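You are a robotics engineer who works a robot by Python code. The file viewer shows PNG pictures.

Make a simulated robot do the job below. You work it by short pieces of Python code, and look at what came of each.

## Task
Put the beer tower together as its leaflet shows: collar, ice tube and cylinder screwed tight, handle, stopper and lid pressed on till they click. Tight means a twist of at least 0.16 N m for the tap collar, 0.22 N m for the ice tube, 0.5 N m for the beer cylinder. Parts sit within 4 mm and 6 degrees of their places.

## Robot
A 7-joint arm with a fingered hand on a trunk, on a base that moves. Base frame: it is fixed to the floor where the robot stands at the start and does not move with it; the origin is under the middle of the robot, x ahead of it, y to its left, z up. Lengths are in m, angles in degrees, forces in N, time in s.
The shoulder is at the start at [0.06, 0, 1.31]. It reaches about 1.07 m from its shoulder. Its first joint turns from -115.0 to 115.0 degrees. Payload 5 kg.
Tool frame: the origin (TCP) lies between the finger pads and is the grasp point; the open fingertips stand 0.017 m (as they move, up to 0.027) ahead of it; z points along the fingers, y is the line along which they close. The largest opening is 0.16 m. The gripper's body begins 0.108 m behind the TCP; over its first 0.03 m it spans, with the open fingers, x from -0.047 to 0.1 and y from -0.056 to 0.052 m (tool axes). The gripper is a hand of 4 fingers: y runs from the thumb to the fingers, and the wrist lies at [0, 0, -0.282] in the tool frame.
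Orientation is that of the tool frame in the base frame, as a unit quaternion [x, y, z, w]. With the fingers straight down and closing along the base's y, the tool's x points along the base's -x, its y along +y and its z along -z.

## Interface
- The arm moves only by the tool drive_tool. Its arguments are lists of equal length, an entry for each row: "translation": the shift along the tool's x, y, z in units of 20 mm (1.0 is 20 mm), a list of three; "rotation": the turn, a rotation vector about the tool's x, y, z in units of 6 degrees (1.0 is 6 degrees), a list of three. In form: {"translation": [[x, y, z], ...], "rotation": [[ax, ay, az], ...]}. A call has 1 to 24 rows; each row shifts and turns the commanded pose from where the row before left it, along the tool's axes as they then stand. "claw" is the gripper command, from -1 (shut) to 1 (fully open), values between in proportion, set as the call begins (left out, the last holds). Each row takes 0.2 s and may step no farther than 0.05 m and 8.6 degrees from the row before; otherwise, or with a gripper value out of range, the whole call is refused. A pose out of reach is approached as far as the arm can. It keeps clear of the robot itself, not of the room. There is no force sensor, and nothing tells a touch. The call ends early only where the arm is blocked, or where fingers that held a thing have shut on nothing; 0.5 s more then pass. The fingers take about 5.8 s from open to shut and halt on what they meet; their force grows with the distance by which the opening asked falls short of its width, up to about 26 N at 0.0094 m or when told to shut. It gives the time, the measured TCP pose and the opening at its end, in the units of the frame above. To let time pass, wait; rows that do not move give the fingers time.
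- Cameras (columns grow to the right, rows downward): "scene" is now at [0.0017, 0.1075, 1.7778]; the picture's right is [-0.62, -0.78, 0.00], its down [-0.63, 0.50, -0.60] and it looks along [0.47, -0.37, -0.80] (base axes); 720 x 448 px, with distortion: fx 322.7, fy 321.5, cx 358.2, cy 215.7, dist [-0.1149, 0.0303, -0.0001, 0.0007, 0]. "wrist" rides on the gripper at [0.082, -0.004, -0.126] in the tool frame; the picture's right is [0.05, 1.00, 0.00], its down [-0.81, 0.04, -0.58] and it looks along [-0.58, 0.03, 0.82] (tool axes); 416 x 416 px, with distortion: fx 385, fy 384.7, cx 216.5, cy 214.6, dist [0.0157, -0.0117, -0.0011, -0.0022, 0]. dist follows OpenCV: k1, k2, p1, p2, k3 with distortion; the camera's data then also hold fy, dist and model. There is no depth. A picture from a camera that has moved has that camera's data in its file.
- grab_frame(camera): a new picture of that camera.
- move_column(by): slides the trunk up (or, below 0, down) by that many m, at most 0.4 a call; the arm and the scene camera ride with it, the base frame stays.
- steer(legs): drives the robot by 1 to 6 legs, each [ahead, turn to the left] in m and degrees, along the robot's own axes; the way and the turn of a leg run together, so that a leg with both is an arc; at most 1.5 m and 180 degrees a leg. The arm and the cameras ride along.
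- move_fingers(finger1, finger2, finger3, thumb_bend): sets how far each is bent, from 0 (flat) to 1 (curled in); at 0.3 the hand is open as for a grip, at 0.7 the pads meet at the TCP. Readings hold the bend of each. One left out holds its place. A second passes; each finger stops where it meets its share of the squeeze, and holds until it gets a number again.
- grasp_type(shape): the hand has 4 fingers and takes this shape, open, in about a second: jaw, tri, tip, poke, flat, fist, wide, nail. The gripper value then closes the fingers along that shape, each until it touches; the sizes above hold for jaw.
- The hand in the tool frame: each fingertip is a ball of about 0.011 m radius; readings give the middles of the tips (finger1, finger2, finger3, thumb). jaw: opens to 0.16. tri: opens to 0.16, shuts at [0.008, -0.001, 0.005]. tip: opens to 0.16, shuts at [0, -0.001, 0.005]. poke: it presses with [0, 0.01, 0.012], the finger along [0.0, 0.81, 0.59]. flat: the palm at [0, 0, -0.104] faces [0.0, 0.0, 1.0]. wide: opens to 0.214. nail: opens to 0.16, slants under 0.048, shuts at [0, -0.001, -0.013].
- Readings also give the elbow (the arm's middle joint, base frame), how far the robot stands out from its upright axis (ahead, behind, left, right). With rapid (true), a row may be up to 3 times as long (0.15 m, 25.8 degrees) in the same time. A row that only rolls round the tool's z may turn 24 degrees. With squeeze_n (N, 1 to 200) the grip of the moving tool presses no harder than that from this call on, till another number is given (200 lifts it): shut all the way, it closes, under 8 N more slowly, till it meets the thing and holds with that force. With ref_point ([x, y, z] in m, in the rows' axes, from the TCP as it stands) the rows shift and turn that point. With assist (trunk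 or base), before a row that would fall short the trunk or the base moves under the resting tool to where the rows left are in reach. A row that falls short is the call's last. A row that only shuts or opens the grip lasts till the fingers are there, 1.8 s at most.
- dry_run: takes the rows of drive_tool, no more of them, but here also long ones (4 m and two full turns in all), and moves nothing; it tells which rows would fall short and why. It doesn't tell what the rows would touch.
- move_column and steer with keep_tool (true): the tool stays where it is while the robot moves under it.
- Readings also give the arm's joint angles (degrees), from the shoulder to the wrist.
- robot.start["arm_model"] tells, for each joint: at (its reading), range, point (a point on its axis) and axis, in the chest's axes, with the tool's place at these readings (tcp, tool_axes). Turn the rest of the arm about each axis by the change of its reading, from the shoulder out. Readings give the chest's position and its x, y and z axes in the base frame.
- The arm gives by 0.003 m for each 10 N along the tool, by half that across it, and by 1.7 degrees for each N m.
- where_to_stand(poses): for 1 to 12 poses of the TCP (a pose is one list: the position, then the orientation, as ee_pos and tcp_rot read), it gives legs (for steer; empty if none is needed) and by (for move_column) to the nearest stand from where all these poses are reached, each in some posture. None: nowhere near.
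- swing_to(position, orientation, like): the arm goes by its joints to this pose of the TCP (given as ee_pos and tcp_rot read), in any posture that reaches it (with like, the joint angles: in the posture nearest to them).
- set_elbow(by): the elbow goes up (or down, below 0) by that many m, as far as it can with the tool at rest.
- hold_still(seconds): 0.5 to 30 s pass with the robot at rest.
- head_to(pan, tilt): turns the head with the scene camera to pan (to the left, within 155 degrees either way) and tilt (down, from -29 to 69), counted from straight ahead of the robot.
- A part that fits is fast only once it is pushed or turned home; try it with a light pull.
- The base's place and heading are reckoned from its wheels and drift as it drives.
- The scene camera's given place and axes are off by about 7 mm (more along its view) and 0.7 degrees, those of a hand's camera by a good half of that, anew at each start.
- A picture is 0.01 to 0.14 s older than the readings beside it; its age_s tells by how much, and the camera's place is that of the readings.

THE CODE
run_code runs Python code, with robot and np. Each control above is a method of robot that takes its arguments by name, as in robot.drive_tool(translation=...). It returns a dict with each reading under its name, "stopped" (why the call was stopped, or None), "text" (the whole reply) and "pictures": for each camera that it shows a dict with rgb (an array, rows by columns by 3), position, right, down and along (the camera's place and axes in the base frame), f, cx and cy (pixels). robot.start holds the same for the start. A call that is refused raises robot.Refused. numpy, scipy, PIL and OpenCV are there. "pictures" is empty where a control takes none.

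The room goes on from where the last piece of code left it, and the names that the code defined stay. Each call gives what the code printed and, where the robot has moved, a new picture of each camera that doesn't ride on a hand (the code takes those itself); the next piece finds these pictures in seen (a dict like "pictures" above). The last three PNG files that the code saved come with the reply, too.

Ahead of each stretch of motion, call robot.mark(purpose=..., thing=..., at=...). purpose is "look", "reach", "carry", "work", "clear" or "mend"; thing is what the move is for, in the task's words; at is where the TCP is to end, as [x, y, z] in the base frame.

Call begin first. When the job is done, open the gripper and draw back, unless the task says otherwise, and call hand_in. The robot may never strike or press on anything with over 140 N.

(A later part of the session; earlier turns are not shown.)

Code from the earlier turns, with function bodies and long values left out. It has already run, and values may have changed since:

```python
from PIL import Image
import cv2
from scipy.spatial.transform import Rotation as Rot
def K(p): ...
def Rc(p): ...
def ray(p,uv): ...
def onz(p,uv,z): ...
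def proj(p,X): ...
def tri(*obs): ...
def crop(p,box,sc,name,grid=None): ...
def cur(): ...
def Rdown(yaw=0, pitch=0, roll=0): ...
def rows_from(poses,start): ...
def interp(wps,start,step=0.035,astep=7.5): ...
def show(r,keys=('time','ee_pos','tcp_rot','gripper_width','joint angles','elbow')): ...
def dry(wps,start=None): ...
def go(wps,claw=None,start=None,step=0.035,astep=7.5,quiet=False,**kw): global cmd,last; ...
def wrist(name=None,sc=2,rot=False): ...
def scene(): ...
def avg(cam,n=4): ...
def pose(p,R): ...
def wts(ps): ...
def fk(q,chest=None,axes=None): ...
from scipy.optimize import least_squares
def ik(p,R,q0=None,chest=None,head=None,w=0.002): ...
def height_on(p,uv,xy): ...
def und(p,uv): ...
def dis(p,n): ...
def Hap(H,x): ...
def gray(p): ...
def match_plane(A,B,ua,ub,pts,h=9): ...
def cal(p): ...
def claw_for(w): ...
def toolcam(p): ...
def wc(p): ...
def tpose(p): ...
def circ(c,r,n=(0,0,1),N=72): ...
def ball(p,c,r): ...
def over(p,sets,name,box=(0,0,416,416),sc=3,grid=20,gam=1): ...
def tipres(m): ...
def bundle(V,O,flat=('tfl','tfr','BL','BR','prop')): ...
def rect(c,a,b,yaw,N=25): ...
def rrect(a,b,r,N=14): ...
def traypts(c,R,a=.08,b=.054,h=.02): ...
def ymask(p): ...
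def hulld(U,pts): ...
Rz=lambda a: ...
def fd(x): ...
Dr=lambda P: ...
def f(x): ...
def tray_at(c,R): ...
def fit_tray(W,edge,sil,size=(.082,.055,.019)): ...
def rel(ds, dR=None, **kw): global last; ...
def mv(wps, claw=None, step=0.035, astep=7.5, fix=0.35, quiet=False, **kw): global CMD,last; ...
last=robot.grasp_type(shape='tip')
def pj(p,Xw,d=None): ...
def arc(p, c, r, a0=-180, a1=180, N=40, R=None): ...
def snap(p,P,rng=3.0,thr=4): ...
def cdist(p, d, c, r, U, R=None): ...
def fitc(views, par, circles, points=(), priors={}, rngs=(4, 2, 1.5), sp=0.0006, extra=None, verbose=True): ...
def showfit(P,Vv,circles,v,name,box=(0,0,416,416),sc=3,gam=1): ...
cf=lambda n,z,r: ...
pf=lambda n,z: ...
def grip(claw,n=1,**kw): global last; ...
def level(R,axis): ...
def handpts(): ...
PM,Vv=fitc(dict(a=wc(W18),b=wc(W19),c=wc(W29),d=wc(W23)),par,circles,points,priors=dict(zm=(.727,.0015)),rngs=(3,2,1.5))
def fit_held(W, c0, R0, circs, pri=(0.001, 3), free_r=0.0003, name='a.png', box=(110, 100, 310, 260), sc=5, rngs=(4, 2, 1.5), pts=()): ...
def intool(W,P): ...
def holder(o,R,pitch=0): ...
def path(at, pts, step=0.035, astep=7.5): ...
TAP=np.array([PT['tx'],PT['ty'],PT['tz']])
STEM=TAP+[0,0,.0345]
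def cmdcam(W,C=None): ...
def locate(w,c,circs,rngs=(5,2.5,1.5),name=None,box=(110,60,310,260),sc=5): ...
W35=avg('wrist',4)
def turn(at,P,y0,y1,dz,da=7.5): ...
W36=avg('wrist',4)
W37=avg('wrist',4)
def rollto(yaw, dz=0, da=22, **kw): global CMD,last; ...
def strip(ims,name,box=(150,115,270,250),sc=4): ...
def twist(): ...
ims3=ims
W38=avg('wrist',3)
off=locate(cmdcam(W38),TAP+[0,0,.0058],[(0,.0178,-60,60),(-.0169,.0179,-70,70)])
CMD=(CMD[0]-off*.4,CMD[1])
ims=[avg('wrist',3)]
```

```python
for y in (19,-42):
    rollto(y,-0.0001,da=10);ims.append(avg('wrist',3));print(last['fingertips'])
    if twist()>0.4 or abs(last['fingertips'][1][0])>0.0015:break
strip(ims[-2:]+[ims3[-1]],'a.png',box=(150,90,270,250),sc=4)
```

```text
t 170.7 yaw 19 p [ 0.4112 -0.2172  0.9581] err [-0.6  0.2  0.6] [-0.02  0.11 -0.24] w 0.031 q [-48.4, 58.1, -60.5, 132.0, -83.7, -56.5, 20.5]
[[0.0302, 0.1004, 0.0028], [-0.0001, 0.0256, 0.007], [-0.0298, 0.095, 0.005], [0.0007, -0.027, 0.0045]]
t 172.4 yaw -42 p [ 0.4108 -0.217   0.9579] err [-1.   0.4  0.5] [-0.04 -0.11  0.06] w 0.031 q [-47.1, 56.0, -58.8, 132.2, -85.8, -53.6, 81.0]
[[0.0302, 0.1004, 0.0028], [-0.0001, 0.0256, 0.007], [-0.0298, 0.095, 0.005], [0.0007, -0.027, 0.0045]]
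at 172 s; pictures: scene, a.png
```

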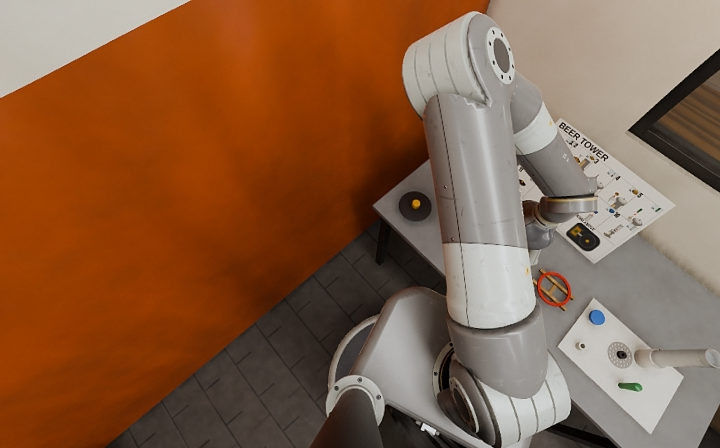

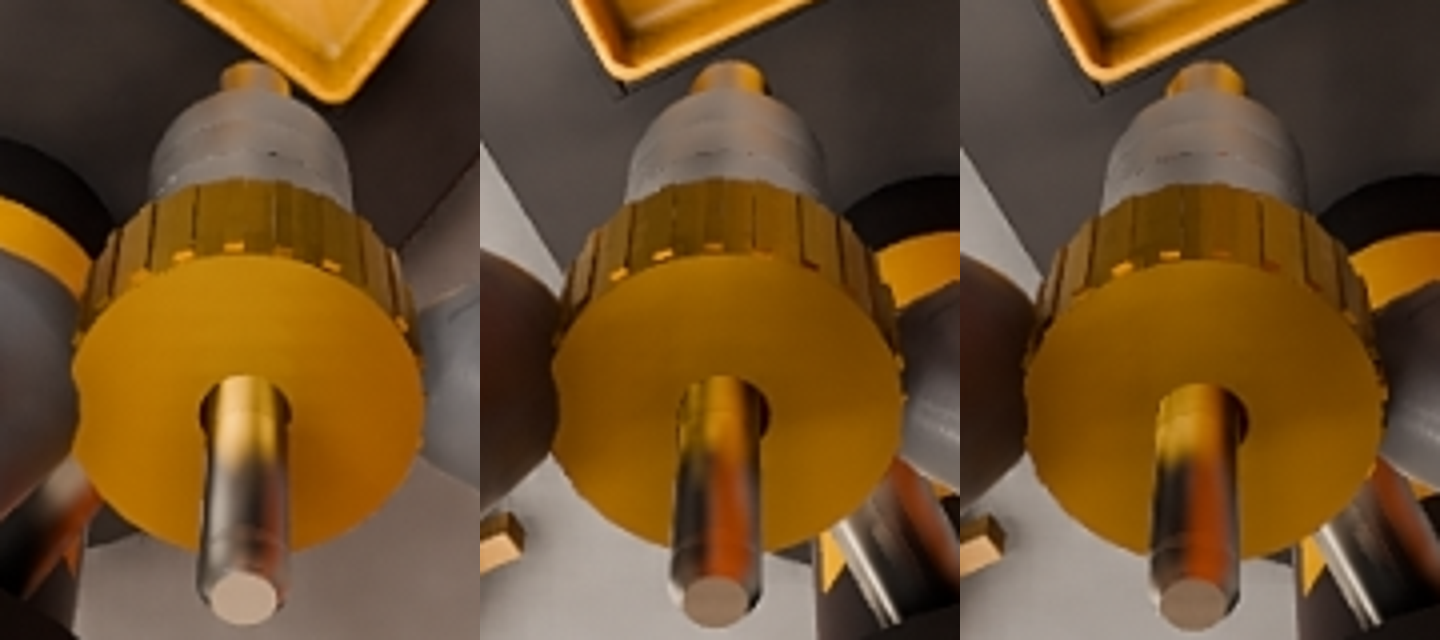

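```python
ims4=ims
grip(claw_for(0.046))
rollto(75,0.006);rollto(192,-0.0068,claw=claw_for(0.042))
W38=avg('wrist',3)
off=locate(cmdcam(W38),TAP+[0,0,.0048],[(0,.0178,-60,60),(-.0169,.0179,-70,70)])
CMD=(CMD[0]-off*.3,CMD[1])
mv([(np.r_[TAP[:2],0.9566],Rdown(192,0))],claw=-1,squeeze_n=14,fix=0);grip(-1)
ims=[avg('wrist',3)]
for y in (139,86,33):
    rollto(y,-0.0002,da=9);ims.append(avg('wrist',3));print(last['fingertips'])
    if twist()>0.35 or abs(last['fingertips'][1][0])>0.0013:break
strip(ims,'a.png',box=(150,90,270,250),sc=3)
```

```text
t 173.9 None w 0.0454 [[0.0295, 0.1231, -0.0129], [-0.0001, 0.033, 0.0061], [-0.0296, 0.1227, -0.0145], [0.0002, -0.0358, 0.004]] [0.4109, -0.2169, 0.9581]
t 175.7 yaw 75 p [ 0.4126 -0.2176  0.9648] err [ 0.8 -0.2  1.4] [-0.02 -0.16  0.3 ] w 0.0454 q [-49.9, 59.0, -62.7, 132.3, -82.8, -58.8, -35.1]
t 177.4 yaw 192 p [ 0.4122 -0.2178  0.9569] err [ 0.4 -0.4  0.3] [ 0.   -0.    0.52] w 0.0408 q [-53.1, 66.5, -66.7, 132.0, -75.2, -67.5, -150.9]
seen at [ 0.4118 -0.2172] off mm [-0.03  0.15] rms 0.35 52
t 179.3 p [ 0.4122 -0.2177  0.9569] err [ 0.4 -0.3  0.3] [-0.01  0.11  0.17] w 0.03 q [-53.0, 66.4, -66.7, 132.0, -75.3, -67.5, -150.5] elbow [0.2446, 0.0736, 1.448]
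t 179.5 None w 0.03 [[0.03, 0.0989, 0.0025], [-0.0001, 0.0261, 0.0064], [-0.0296, 0.1065, -0.0006], [-0.0009, -0.0277, 0.0039]] [0.4122, -0.2177, 0.9569]
t 181.6 yaw 139 p [ 0.4119 -0.2177  0.9568] err [ 0.1 -0.3  0.4] [-0.23 -0.28  0.5 ] w 0.0302 q [-51.4, 62.8, -64.1, 132.2, -78.6, -62.3, -99.2]
[[0.03, 0.0989, 0.0025], [-0.0001, 0.0261, 0.0064], [-0.03, 0.1078, -0.0008], [-0.0005, -0.0266, 0.0042]]
at 182 s; pictures: scene, a.png
```

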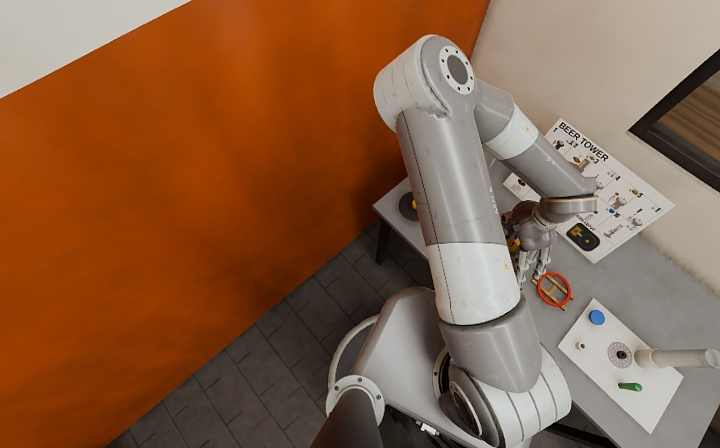

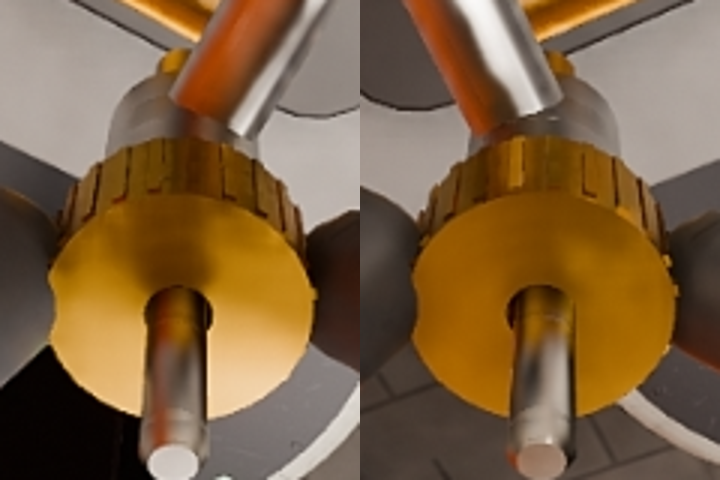

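```python
rollto(131,0,da=4,squeeze_n=17);ims.append(avg('wrist',3));print(last['fingertips'])
print([np.degrees((tpose(W)[1]*Rdown(y).inv()).as_rotvec())[2].round(2) for W,y in zip(ims4+ims,(192,139,86,19,-42,192,139,131))])
strip(ims,'a.png',box=(155,120,262,200),sc=5)
```

```text
t 182.3 yaw 131 p [ 0.4121 -0.2175  0.957 ] err [ 0.3 -0.1  0.6] [-0.26 -0.01  0.43] w 0.03 q [-51.2, 62.7, -63.8, 132.0, -79.1, -62.0, -90.9]
[[0.0298, 0.097, 0.0042], [-0.0001, 0.0261, 0.0064], [-0.03, 0.1078, -0.0008], [-0.0005, -0.0266, 0.0042]]
[np.float64(-0.08), np.float64(-0.27), np.float64(-0.26), np.float64(-0.23), np.float64(-0.02), np.float64(0.15), np.float64(0.46), np.float64(0.39)]
at 182 s; pictures: scene, a.png
```

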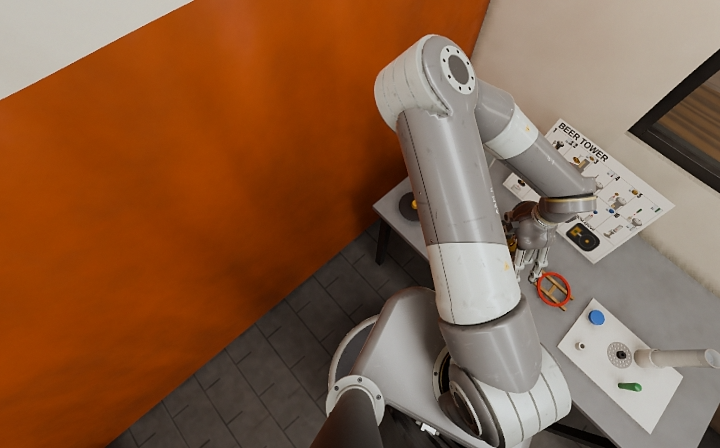

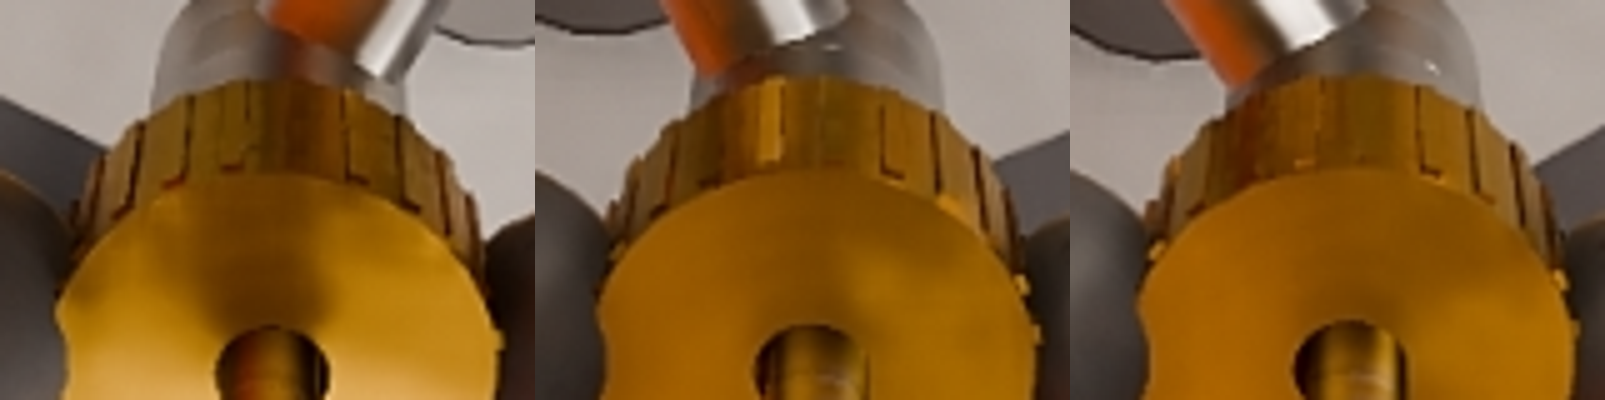

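```python
rollto(106,-0.0001,da=6);ims.append(avg('wrist',3));print(last['fingertips'])
strip(ims[-2:],'a.png',box=(155,120,262,200),sc=5)
```

```text
t 183.5 yaw 106 p [ 0.4123 -0.2177  0.9568] err [ 0.5 -0.3  0.5] [-0.23 -0.11  0.1 ] w 0.0295 q [-50.2, 61.0, -62.7, 132.1, -80.4, -60.0, -66.6]
[[0.0308, 0.0966, 0.005], [-0.0004, 0.0259, 0.0058], [-0.03, 0.1078, -0.0008], [-0.0005, -0.0266, 0.0042]]
at 184 s; pictures: scene, a.png
```

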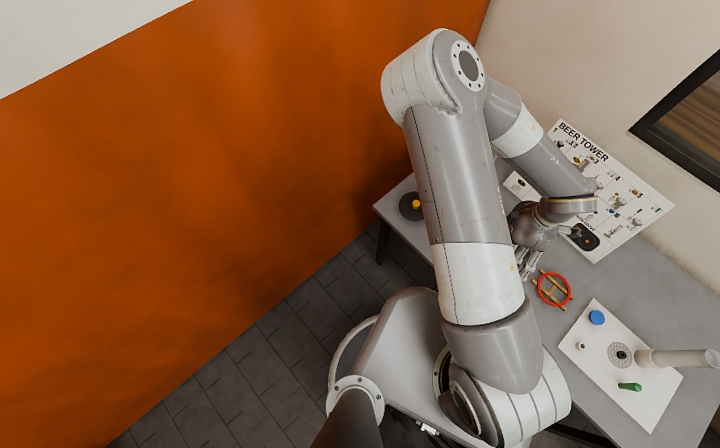

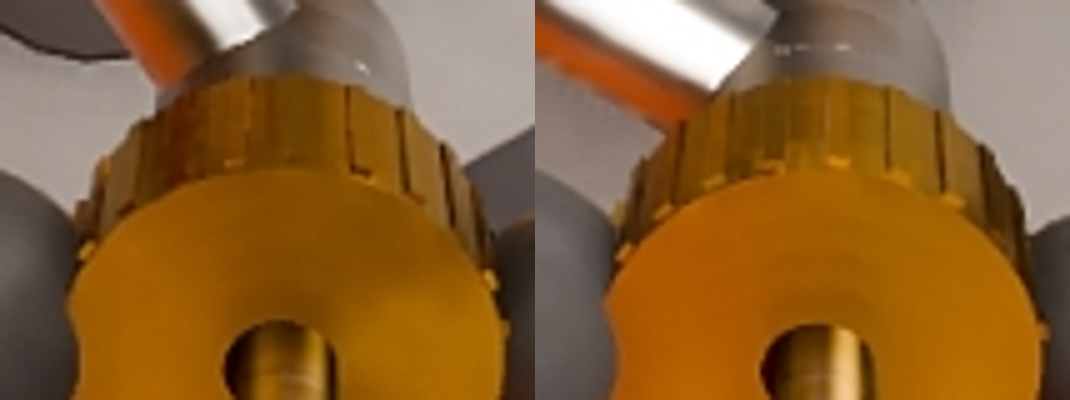

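```python
rollto(43,-0.0003,da=9,squeeze_n=14);ims.append(avg('wrist',3));print(last['fingertips'])
strip(ims[-2:],'a.png',box=(155,120,262,200),sc=5)
```

```text
t 185.3 yaw 43 p [ 0.4125 -0.2178  0.9582] err [ 0.7 -0.4  2.2] [ 0.04 -0.11  0.18] w 0.0295 q [-48.6, 58.4, -60.6, 131.9, -83.3, -56.8, -3.7]
[[0.0297, 0.0944, 0.0049], [0.0001, 0.0259, 0.0058], [-0.03, 0.1078, -0.0008], [-0.0005, -0.0266, 0.0042]]
at 185 s; pictures: scene, a.png
```

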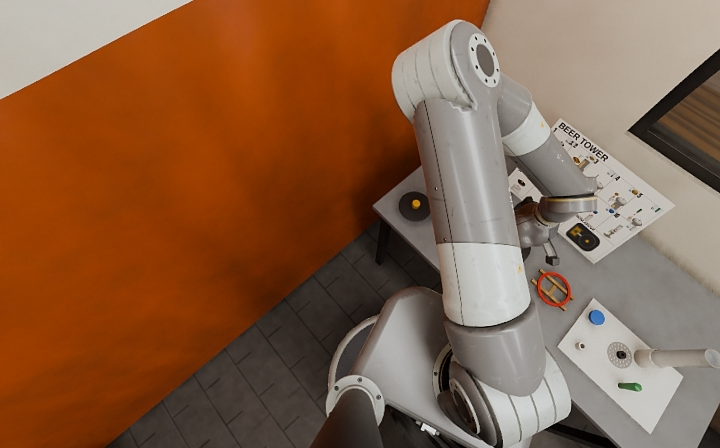

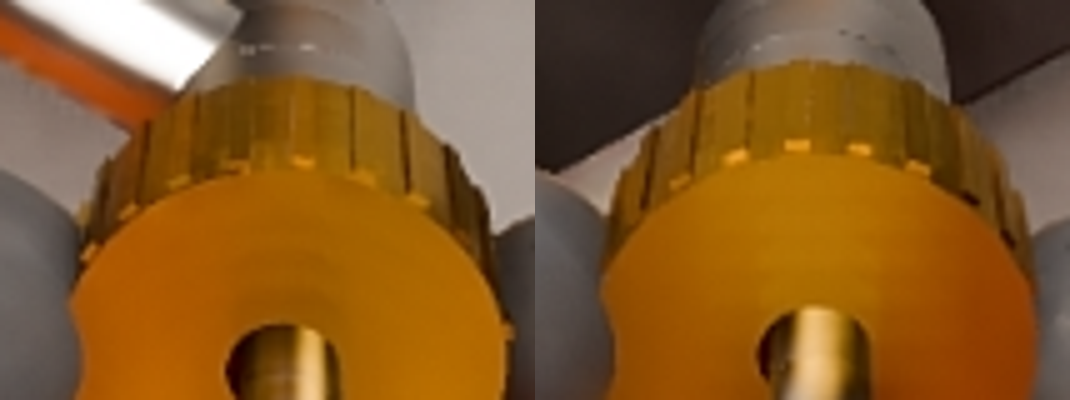

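```python
grip(-1,2,squeeze_n=22);print(twist());ims.append(avg('wrist',3))
rollto(34,-0.0005,da=3);ims.append(avg('wrist',3));print(last['fingertips'])
strip(ims[-3:],'a.png',box=(155,120,262,200),sc=5)
```

```text
t 185.9 None w 0.0295 [[0.0297, 0.0944, 0.0049], [0.0001, 0.0259, 0.0058], [-0.03, 0.1078, -0.0008], [-0.0005, -0.0266, 0.0042]] [0.4125, -0.2178, 0.958]
0.5815271476947278
t 186.9 yaw 34 p [ 0.4126 -0.2179  0.9579] err [ 0.8 -0.5  2.4] [0.08 0.14 0.66] w 0.0295 q [-48.0, 57.9, -60.1, 131.9, -83.8, -56.3, 4.7]
[[0.0297, 0.0944, 0.0049], [0.0001, 0.0259, 0.0058], [-0.03, 0.1078, -0.0008], [-0.0005, -0.0266, 0.0042]]
at 187 s; pictures: scene, a.png
```

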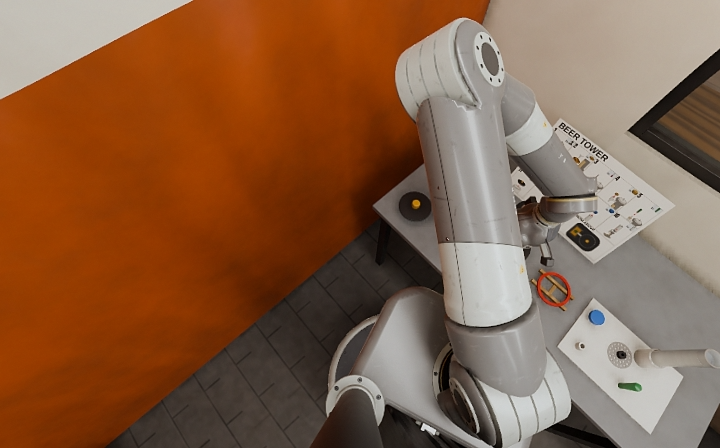

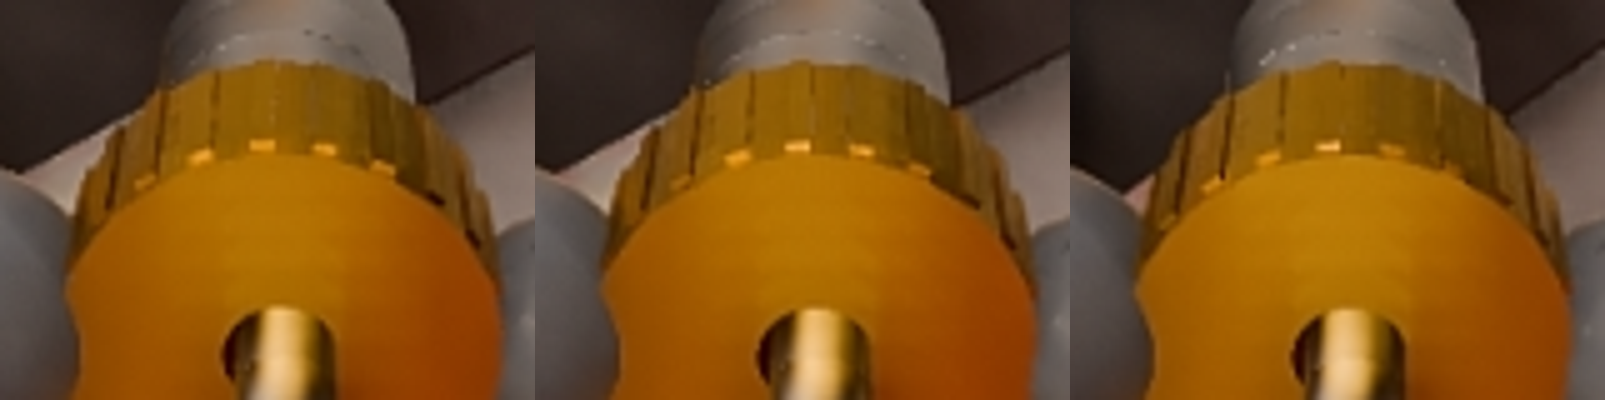

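```python
rollto(25,0,da=3);ims.append(avg('wrist',3));print(last['fingertips'])
strip(ims[-2:],'a.png',box=(155,120,262,200),sc=5)
```

```text
t 187.9 yaw 25 p [ 0.4143 -0.2163  0.9596] err [2.5 1.1 4.1] [ 0.05 -0.22  0.54] w 0.0295 q [-48.2, 57.8, -60.2, 131.8, -83.9, -56.1, 13.9]
[[0.0297, 0.0944, 0.0049], [0.0001, 0.0259, 0.0058], [-0.03, 0.1078, -0.0008], [-0.0005, -0.0266, 0.0042]]
at 188 s; pictures: scene, a.png
```

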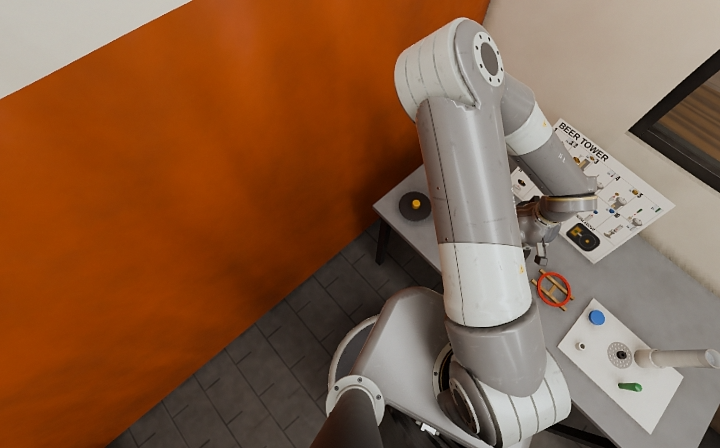

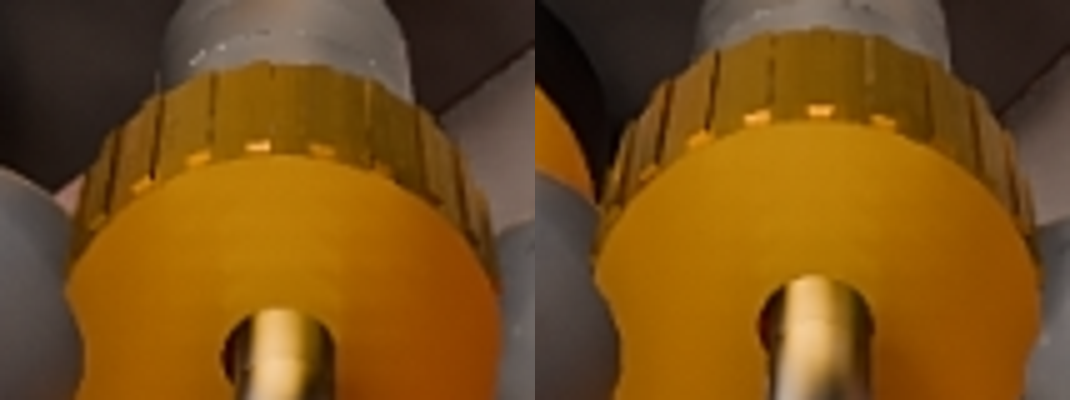

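```python
robot.mark(purpose='clear',thing='tap collar',at=[0.408,-0.23,1.03])
grip(claw_for(0.05));print(twist())
mv([(np.r_[TAP[:2],0.985],Rdown(22,0),0.014),((0.408,-0.228,1.035),Rdown(12,0),0.018)],claw=claw_for(0.06))
W39=avg('wrist',4)
locate(wc(W39),TAP+[0,0,.004],[(0,.0178,-150,150),(-.0169,.0179,-70,70)],name='a.png',box=(0,0,416,416),sc=2)
HAN=np.array([PM['gx'],PM['gy'],PM['zm']]);Rg=Rdown(-8,0)
g=HAN+[0,0,0.050]-Rg.apply([0,-0.0005,0.005])
robot.mark(purpose='reach',thing='tap handle',at=g.tolist())
at0=holder(np.zeros(3),Rot.from_euler('x',180,degrees=True))
mv(path(at0,[(CMD[0],12),((0.38,-0.38,1.02),5),((0.33,-0.68,0.89),-6),(g+[0,0,0.07],-8)],step=0.042)+[(g+[0,0,0.05],Rg,0.01)],claw=claw_for(0.045))
W40=avg('wrist',4)
over(wc(W40),[circ(HAN,.0087),circ(HAN+[0,0,.058],.0125),circ(HAN+[0,0,.067],.0105)],'b.png',(110,60,310,260),5)
```

```text
t 190.1 None w 0.05 [[0.03, 0.1158, -0.0075], [-0.0005, 0.0351, 0.0062], [-0.0299, 0.1255, -0.0149], [0.0002, -0.0377, 0.0036]] [0.4121, -0.2167, 0.9581]
0.29370689937944977
t 191.8 p [ 0.4079 -0.2293  1.0383] err [-0.1 -1.3  3.3] [ 0.02 -0.23  0.17] w 0.0593 q [-54.4, 50.4, -72.6, 133.9, -95.4, -61.2, 34.6] elbow [0.2112, 0.0285, 1.5436]
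seen at [ 0.4121 -0.2177] off mm [ 0.35 -0.33] rms 0.44 81
t 195.5 p [ 0.3167 -0.7461  0.8333] err [-0.2  0.8  2.2] [0.01 0.11 0.43] w 0.0458 q [31.8, 84.5, -55.6, 83.6, -82.7, -66.7, 11.4] elbow [0.3632, -0.4146, 1.3286]
at 195 s; pictures: scene, a.png, b.png
```

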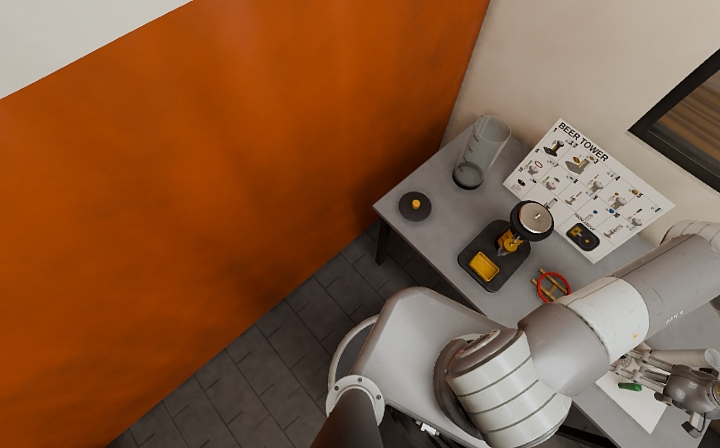

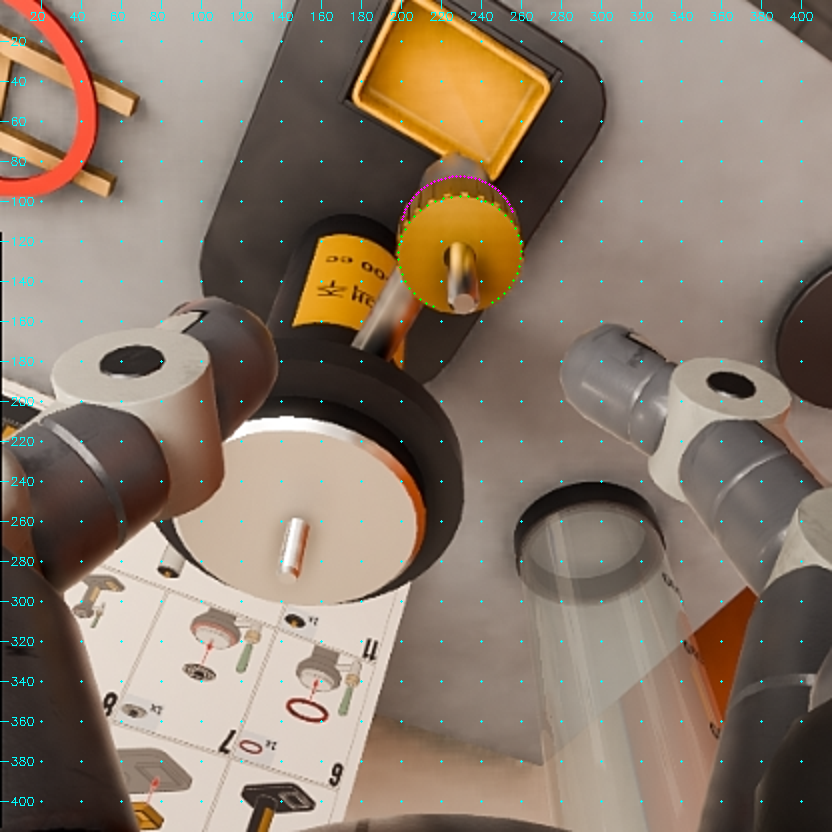

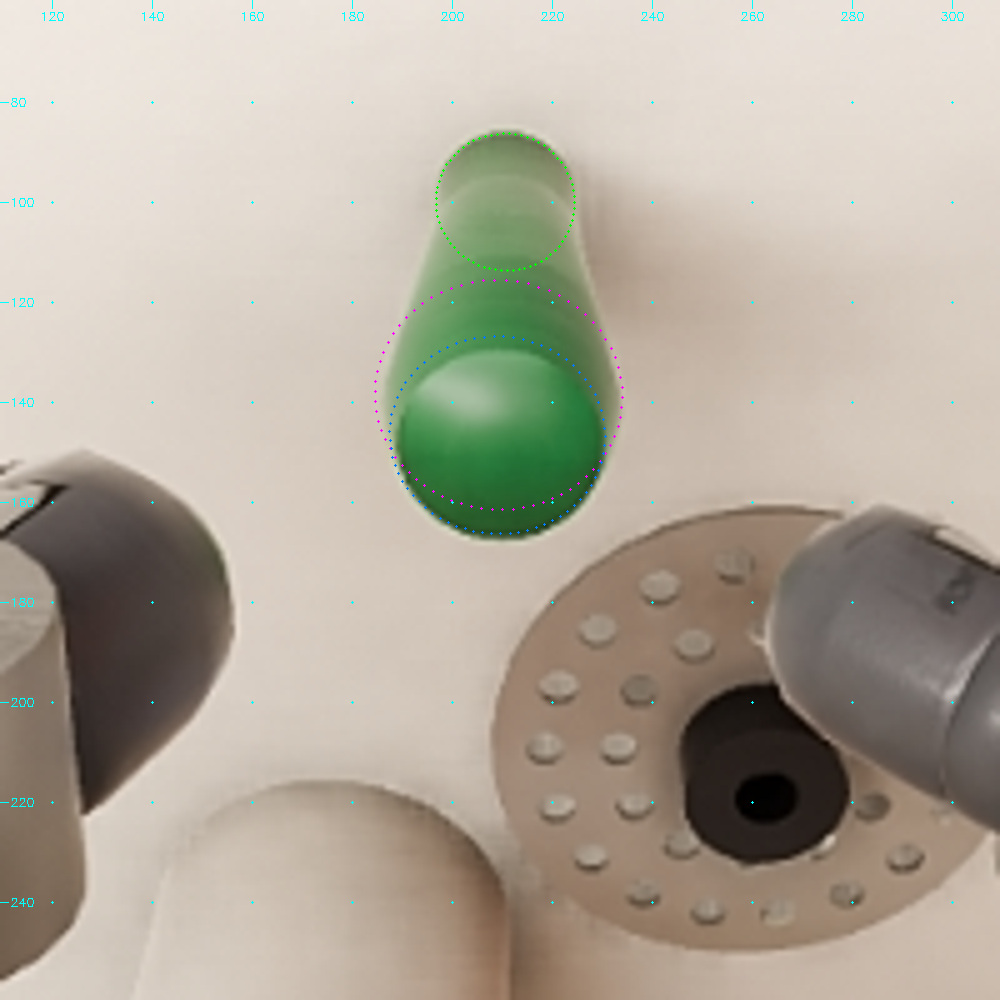

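```python
LOG=[('free',190,[-55.3,71.7,-70.0,131.9,-70.3,-74.5,-146.4]),('cw',110,[-52.3,64.5,-65.6,132.1,-77.1,-65.1,-69.1]),('cw',28,[-49.6,60.0,-62.1,132.1,-81.6,-59.1,12.0]),('cw',-40,[-47.8,57.2,-59.6,132.1,-84.5,-55.1,79.2]),('free',-40,[-47.8,57.0,-59.8,132.2,-84.7,-55.2,79.0]),
('free',192,[-54.2,69.5,-68.4,132.1,-71.9,-71.4,-149.8]),('cw',110,[-51.5,62.9,-64.3,132.3,-78.4,-62.8,-69.8]),('cw',34,[-49.0,58.9,-61.0,132.2,-82.6,-57.4,5.4]),('cw',-42,[-47.1,56.3,-58.8,132.3,-85.1,-53.8,80.8]),
('free',192,[-54.0,68.3,-67.8,132.1,-73.3,-69.9,-149.8]),('cw',139,[-51.9,64.1,-65.1,132.1,-77.4,-64.5,-98.0]),('cw',86,[-50.1,60.8,-62.6,132.0,-80.8,-60.0,-45.9]),('cw',19,[-48.4,58.1,-60.5,132.0,-83.7,-56.5,20.5]),('cw',-42,[-47.1,56.0,-58.8,132.2,-85.8,-53.6,81.0]),
('free',192,[-53.0,66.4,-66.7,132.0,-75.3,-67.5,-150.5]),('cw',139,[-51.4,62.8,-64.1,132.2,-78.6,-62.3,-99.2]),('cw',131,[-51.2,62.7,-63.8,132.0,-79.1,-62.0,-90.9]),('cw',106,[-50.2,61.0,-62.7,132.1,-80.4,-60.0,-66.6]),
('LOAD14',43,[-48.6,58.4,-60.6,131.9,-83.3,-56.8,-3.7]),('LOAD22',34,[-48.0,57.9,-60.1,131.9,-83.8,-56.3,4.7]),('LOAD22',25,[-48.2,57.8,-60.2,131.8,-83.9,-56.1,13.9]),('free',12,[-54.4,50.4,-72.6,133.9,-95.4,-61.2,34.6]),('free',-8,[31.8,84.5,-55.6,83.6,-82.7,-66.7,11.4])]
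for n,y,q in LOG: print(n,y,np.degrees((fk(q)[1]*Rdown(y).inv()).as_rotvec())[2].round(2))
# yaw between pictures of the last stroke, from the table's texture
def yaw_between(A,B,z=0.7385):
    def rect_(W):
        t,R=W;g=np.stack(np.meshgrid(np.arange(0.30,0.80,.0007),np.arange(-0.42,0.08,.0007)),-1);return g
    return None
def topview(W,y,z):
    w=cmdcam(W,(tpose(W)[0],Rdown(y)));g=np.stack(np.meshgrid(np.arange(0.35,1.0,.001),np.arange(-0.45,0.25,.001)),-1);sh=g.shape[:2]
    U=pj(w,np.c_[g.reshape(-1,2),np.full(sh[0]*sh[1],z)]).reshape(*sh,2).astype(np.float32);return cv2.remap(W['rgb'],U[...,0],U[...,1],cv2.INTER_LINEAR)
Image.fromarray(np.concatenate([ims[-3]['rgb'],ims[-2]['rgb'],ims3[2]['rgb']],1)).save('a.png')
```

```text
free 190 0.18
cw 110 0.12
cw 28 -0.35
cw -40 -0.14
free -40 0.07
free 192 0.03
cw 110 0.03
cw 34 -0.07
cw -42 -0.38
free 192 -0.0
cw 139 -0.3
cw 86 -0.17
cw 19 -0.08
cw -42 -0.13
free 192 0.05
cw 139 0.37
cw 131 0.32
cw 106 0.25
LOAD14 43 0.22
LOAD22 34 0.57
LOAD22 25 0.56
free 12 0.13
free -8 0.43
at 195 s; pictures: a.png
```

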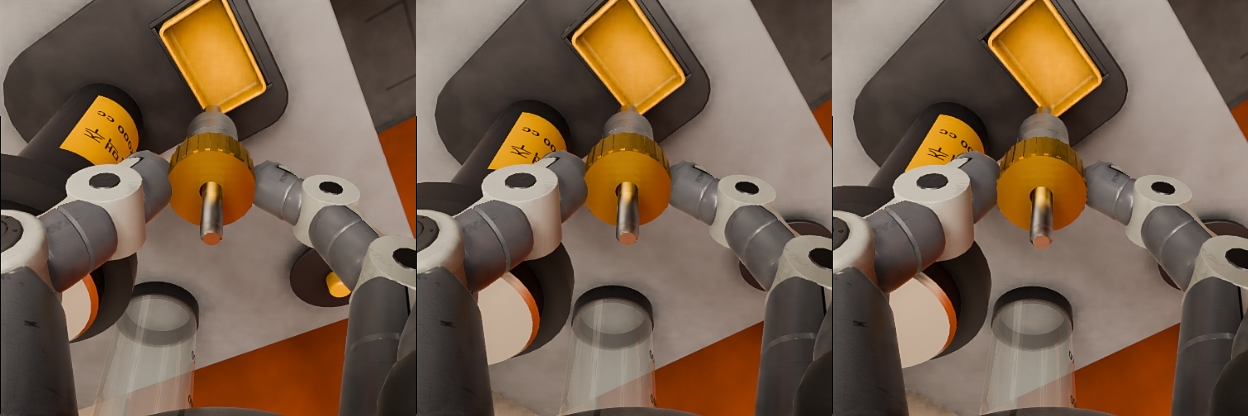

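```python
def track(A,B,uv,h=10):
    ga,gb=gray(A),gray(B);m=h+6;pa=cv2.getRectSubPix(ga,(2*h+1,2*h+1),tuple(map(float,uv)));pb=cv2.getRectSubPix(gb,(2*m+1,2*m+1),tuple(map(float,uv)))
    up=lambda x:cv2.resize(x,None,fx=8,fy=8,interpolation=cv2.INTER_CUBIC)
    c=cv2.matchTemplate(up(pb),up(pa),cv2.TM_CCOEFF_NORMED);iy,ix=np.unravel_index(c.argmax(),c.shape);return np.array(uv)+[ix/8-6,iy/8-6],c.max()
def relpose(A,B,feats,edges=()):
    w=wc(A);Xs=np.array([onz(w,uv,z) for uv,z in feats]);tr=[track(A,B,uv) for uv,z in feats];U=np.array([t[0] for t in tr]);t,R=tpose(A)
    print([(np.array(u_)-f[0]).round(2).tolist() for u_,f in zip(U,feats)],[round(float(t_[1]),2) for t_ in tr])
    def f(x): return np.r_[(pj(w,Rot.from_rotvec(x[3:]).inv().apply(Xs-t-x[:3])+t)-U).ravel()/.15,x[:3]/.002,x[3:5]/np.radians(.2)]
    r=least_squares(f,np.zeros(6),x_scale=.001,loss='soft_l1');sd=np.sqrt(np.diag(np.linalg.inv(r.jac.T@r.jac)));print('shift mm',(r.x[:3]*1000).round(2),'turn',np.degrees(r.x[3:]).round(2),'sd',np.degrees(sd[5]).round(2))
relpose(ims3[2],ims[-2],[((157,38),.758),((212,108),.758),((261,71),.758),((148,37),.744),((268,72),.744),((130,130),.79),((140,115),.765),((160,308),.73),((232,308),.73),((198,287),.725),((284,85),.738),((335,295),.74),((25,130),.738)])
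```

```text
[[-0.25, -1.75], [-0.62, -0.88], [-0.75, -0.62], [-0.25, -1.88], [-0.75, -0.62], [-1.25, -2.12], [-1.5, -2.12], [-1.25, -3.75], [-3.62, -0.88], [-3.75, -0.88], [-1.25, -0.5], [-3.38, 0.0], [-2.75, -3.75]] [0.98, 0.96, 0.99, 0.98, 0.99, 0.99, 1.0, 0.9, 1.0, 1.0, 0.96, 0.96, 1.0]
shift mm [0.32 0.43 0.56] turn [ 0.12 -0.02  0.76] sd 0.04
at 195 s; pictures: none, as the robot has not moved
```

```python
off=locate(cmdcam(W40),HAN,[(0,.0087,-70,70)]);CMD=(CMD[0]-off*.7,CMD[1])
mv([(g+[0,0,0.02],Rg,0.01),(g+[0,0,0.004],Rg,0.006),(g,Rg,0.003)],claw=claw_for(0.032))
W41=avg('wrist',3)
off=locate(cmdcam(W41),HAN,[(0,.0087,-70,70),(0.0685,.0097,100,260)],name='a.png')
if np.linalg.norm(off)<0.002:
    CMD=(CMD[0]-off*.7,CMD[1]);mv([(g,Rg)],claw=-1,squeeze_n=18,fix=0);grip(-1,2)
    W42=avg('wrist',3)
    robot.mark(purpose='carry',thing='tap handle',at=[0.412,-0.217,1.03])
    mv([(g+[0,0,0.006],Rg,0.003),(g+[0,0.005,0.05],Rg,0.015)])
    W43=avg('wrist',4);strip([W41,W42,W43],'b.png',box=(160,105,260,240),sc=5)
```

```text
seen at [ 0.316  -0.7474] off mm [-0.83 -0.02] rms 0.1 28
t 197.6 p [ 0.3186 -0.7453  0.7802] err [ 1.7  1.6 -0.9] [ 0.24  0.1  -0.02] w 0.0318 q [33.7, 89.5, -53.2, 79.1, -81.4, -63.6, 11.5] elbow [0.3566, -0.424, 1.2907]
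seen at [ 0.3169 -0.7473] off mm [0.08 0.1 ] rms 0.55 60
t 198.2 p [ 0.3175 -0.748   0.7815] err [ 0.6 -1.1  0.4] [ 0.24  0.1  -0.02] w 0.0206 q [33.9, 89.6, -53.2, 78.8, -81.5, -63.6, 11.7] elbow [0.3561, -0.4266, 1.2881]
t 199.1 None w 0.0188 [[0.0296, 0.1098, -0.003], [0.0001, 0.0181, 0.0058], [-0.0295, 0.1094, -0.0034], [0.0001, -0.0214, 0.0026]] [0.3178, -0.748, 0.7815]
t 200.6 p [ 0.3182 -0.7435  0.8318] err [ 1.3 -1.6  0.7] [ 0.23 -0.02 -0.02] w 0.0188 q [31.1, 85.1, -55.9, 84.1, -81.5, -66.8, 11.6] elbow [0.3678, -0.4142, 1.3245]
at 201 s; pictures: scene, a.png, b.png
```

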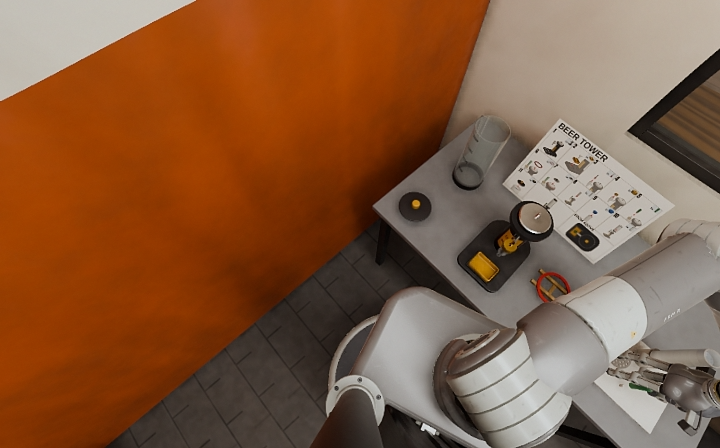

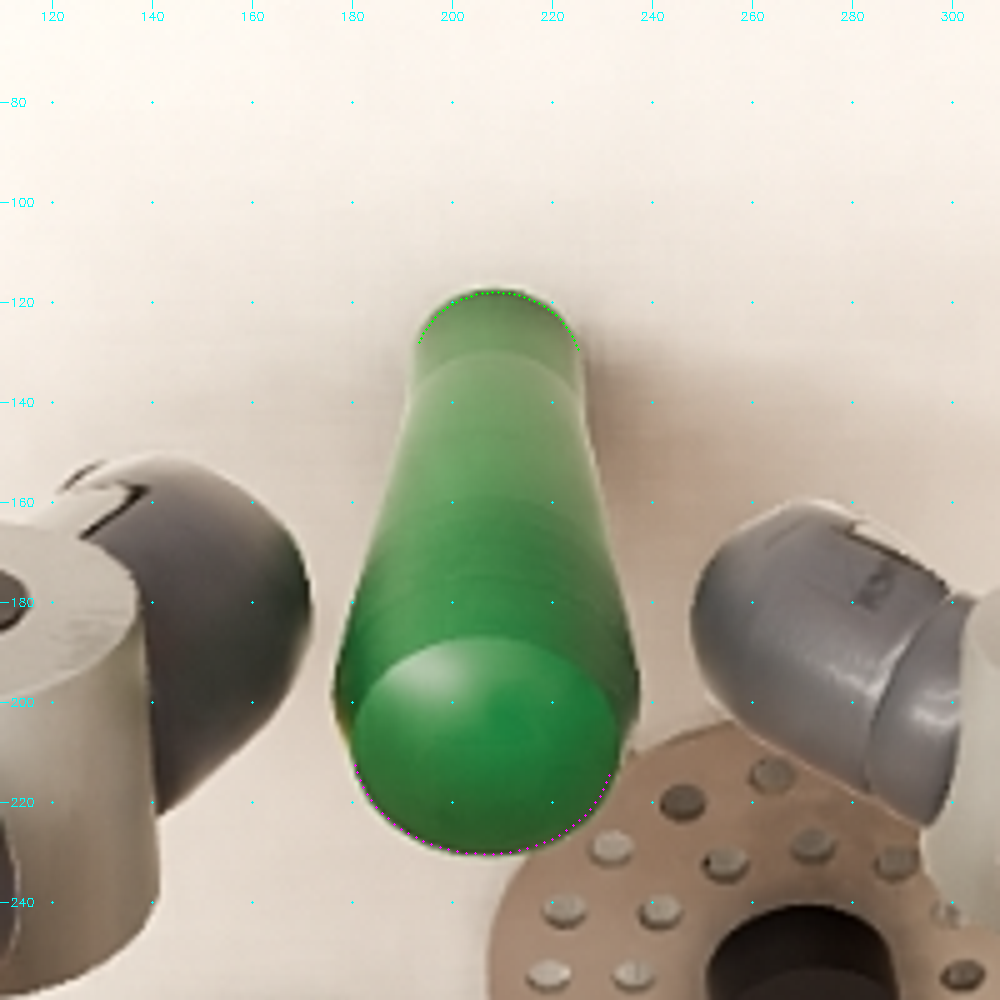

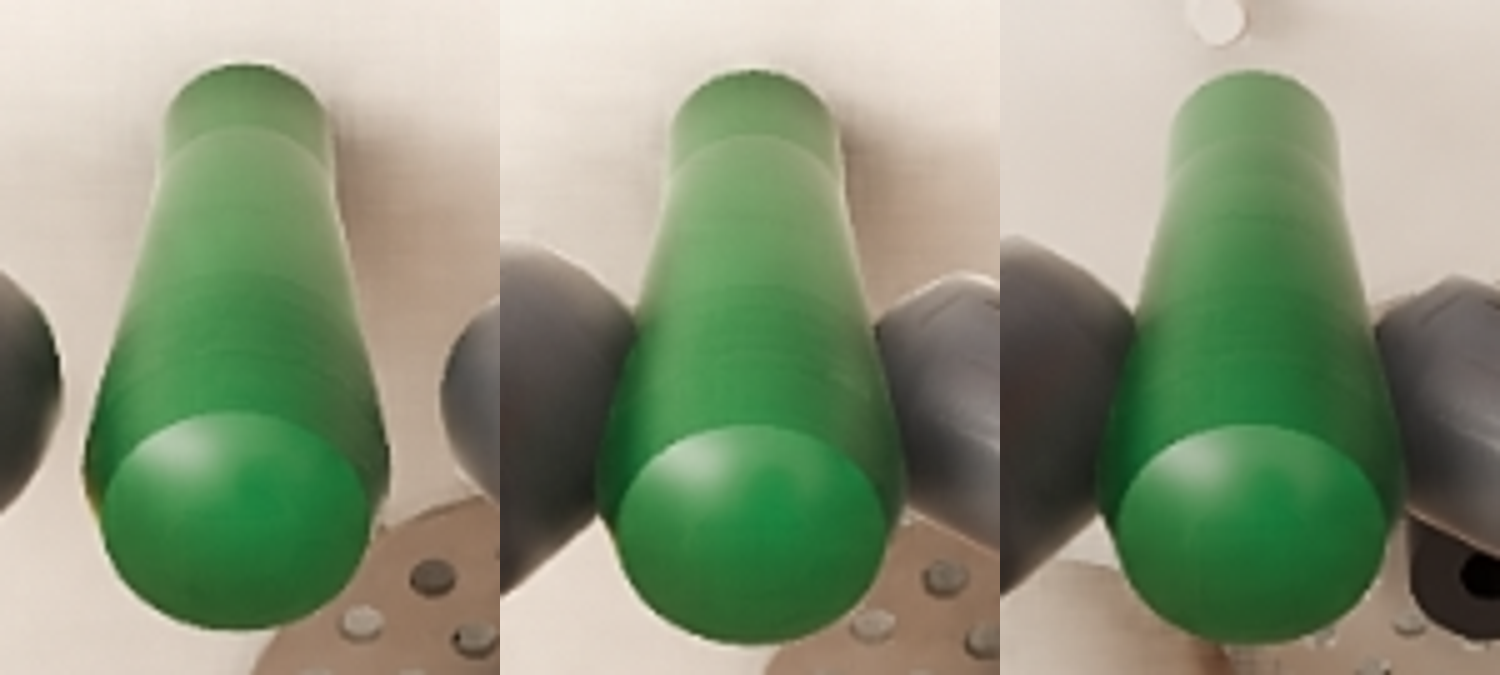

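```python
c0=Rg.inv().apply(HAN-g);hcs=[(0,.0087,-80,80),(0.0685,.0097,100,260),(0.0685,.0097,-80,80)]
hT,hR=fit_held(W43,c0,Rg.inv(),hcs,pri=(0.0007,3),name='c.png')
at=holder(hT,hR)
mv(path(at,[(CMD[0]+CMD[1].apply(hT),-8),((0.34,-0.62,0.90),-20),((0.39,-0.36,1.03),-48),(STEM+[0,0,0.045],-55)],step=0.04))
W44=avg('wrist',4)
mv([at(STEM+[0,0,0.028],-8)],astep=6)
W45=avg('wrist',4)
crop(W44,(165,50,255,140),9,'a.png',10);crop(W45,(165,50,255,140),9,'b.png',10)
```

```text
origin [ 0.0001 -0.0005  0.0545] shift mm [ 0.1  0.  -0.5] tilt [-0.6  0.6] axis [ 0.0092 -0.012   0.9999] r [np.float64(0.0088), np.float64(0.0102), np.float64(0.0101)] rms 0.31
t 204.3 p [ 0.4098 -0.2182  1.0888] err [-1.6 -1.   0.5] [-0.23  0.1  -0.03] w 0.0188 q [-62.5, 49.7, -82.8, 133.1, -99.0, -68.8, 109.7] elbow [0.1744, 0.0459, 1.5575]
t 206.2 p [ 0.4123 -0.2172  1.0717] err [0.9 0.3 0.4] [-0.09 -0.22  0.09] w 0.0188 q [-59.5, 48.2, -78.4, 133.5, -98.6, -64.9, 60.1] elbow [0.1869, 0.0313, 1.5605]
at 206 s; pictures: scene, c.png, a.png, b.png
```

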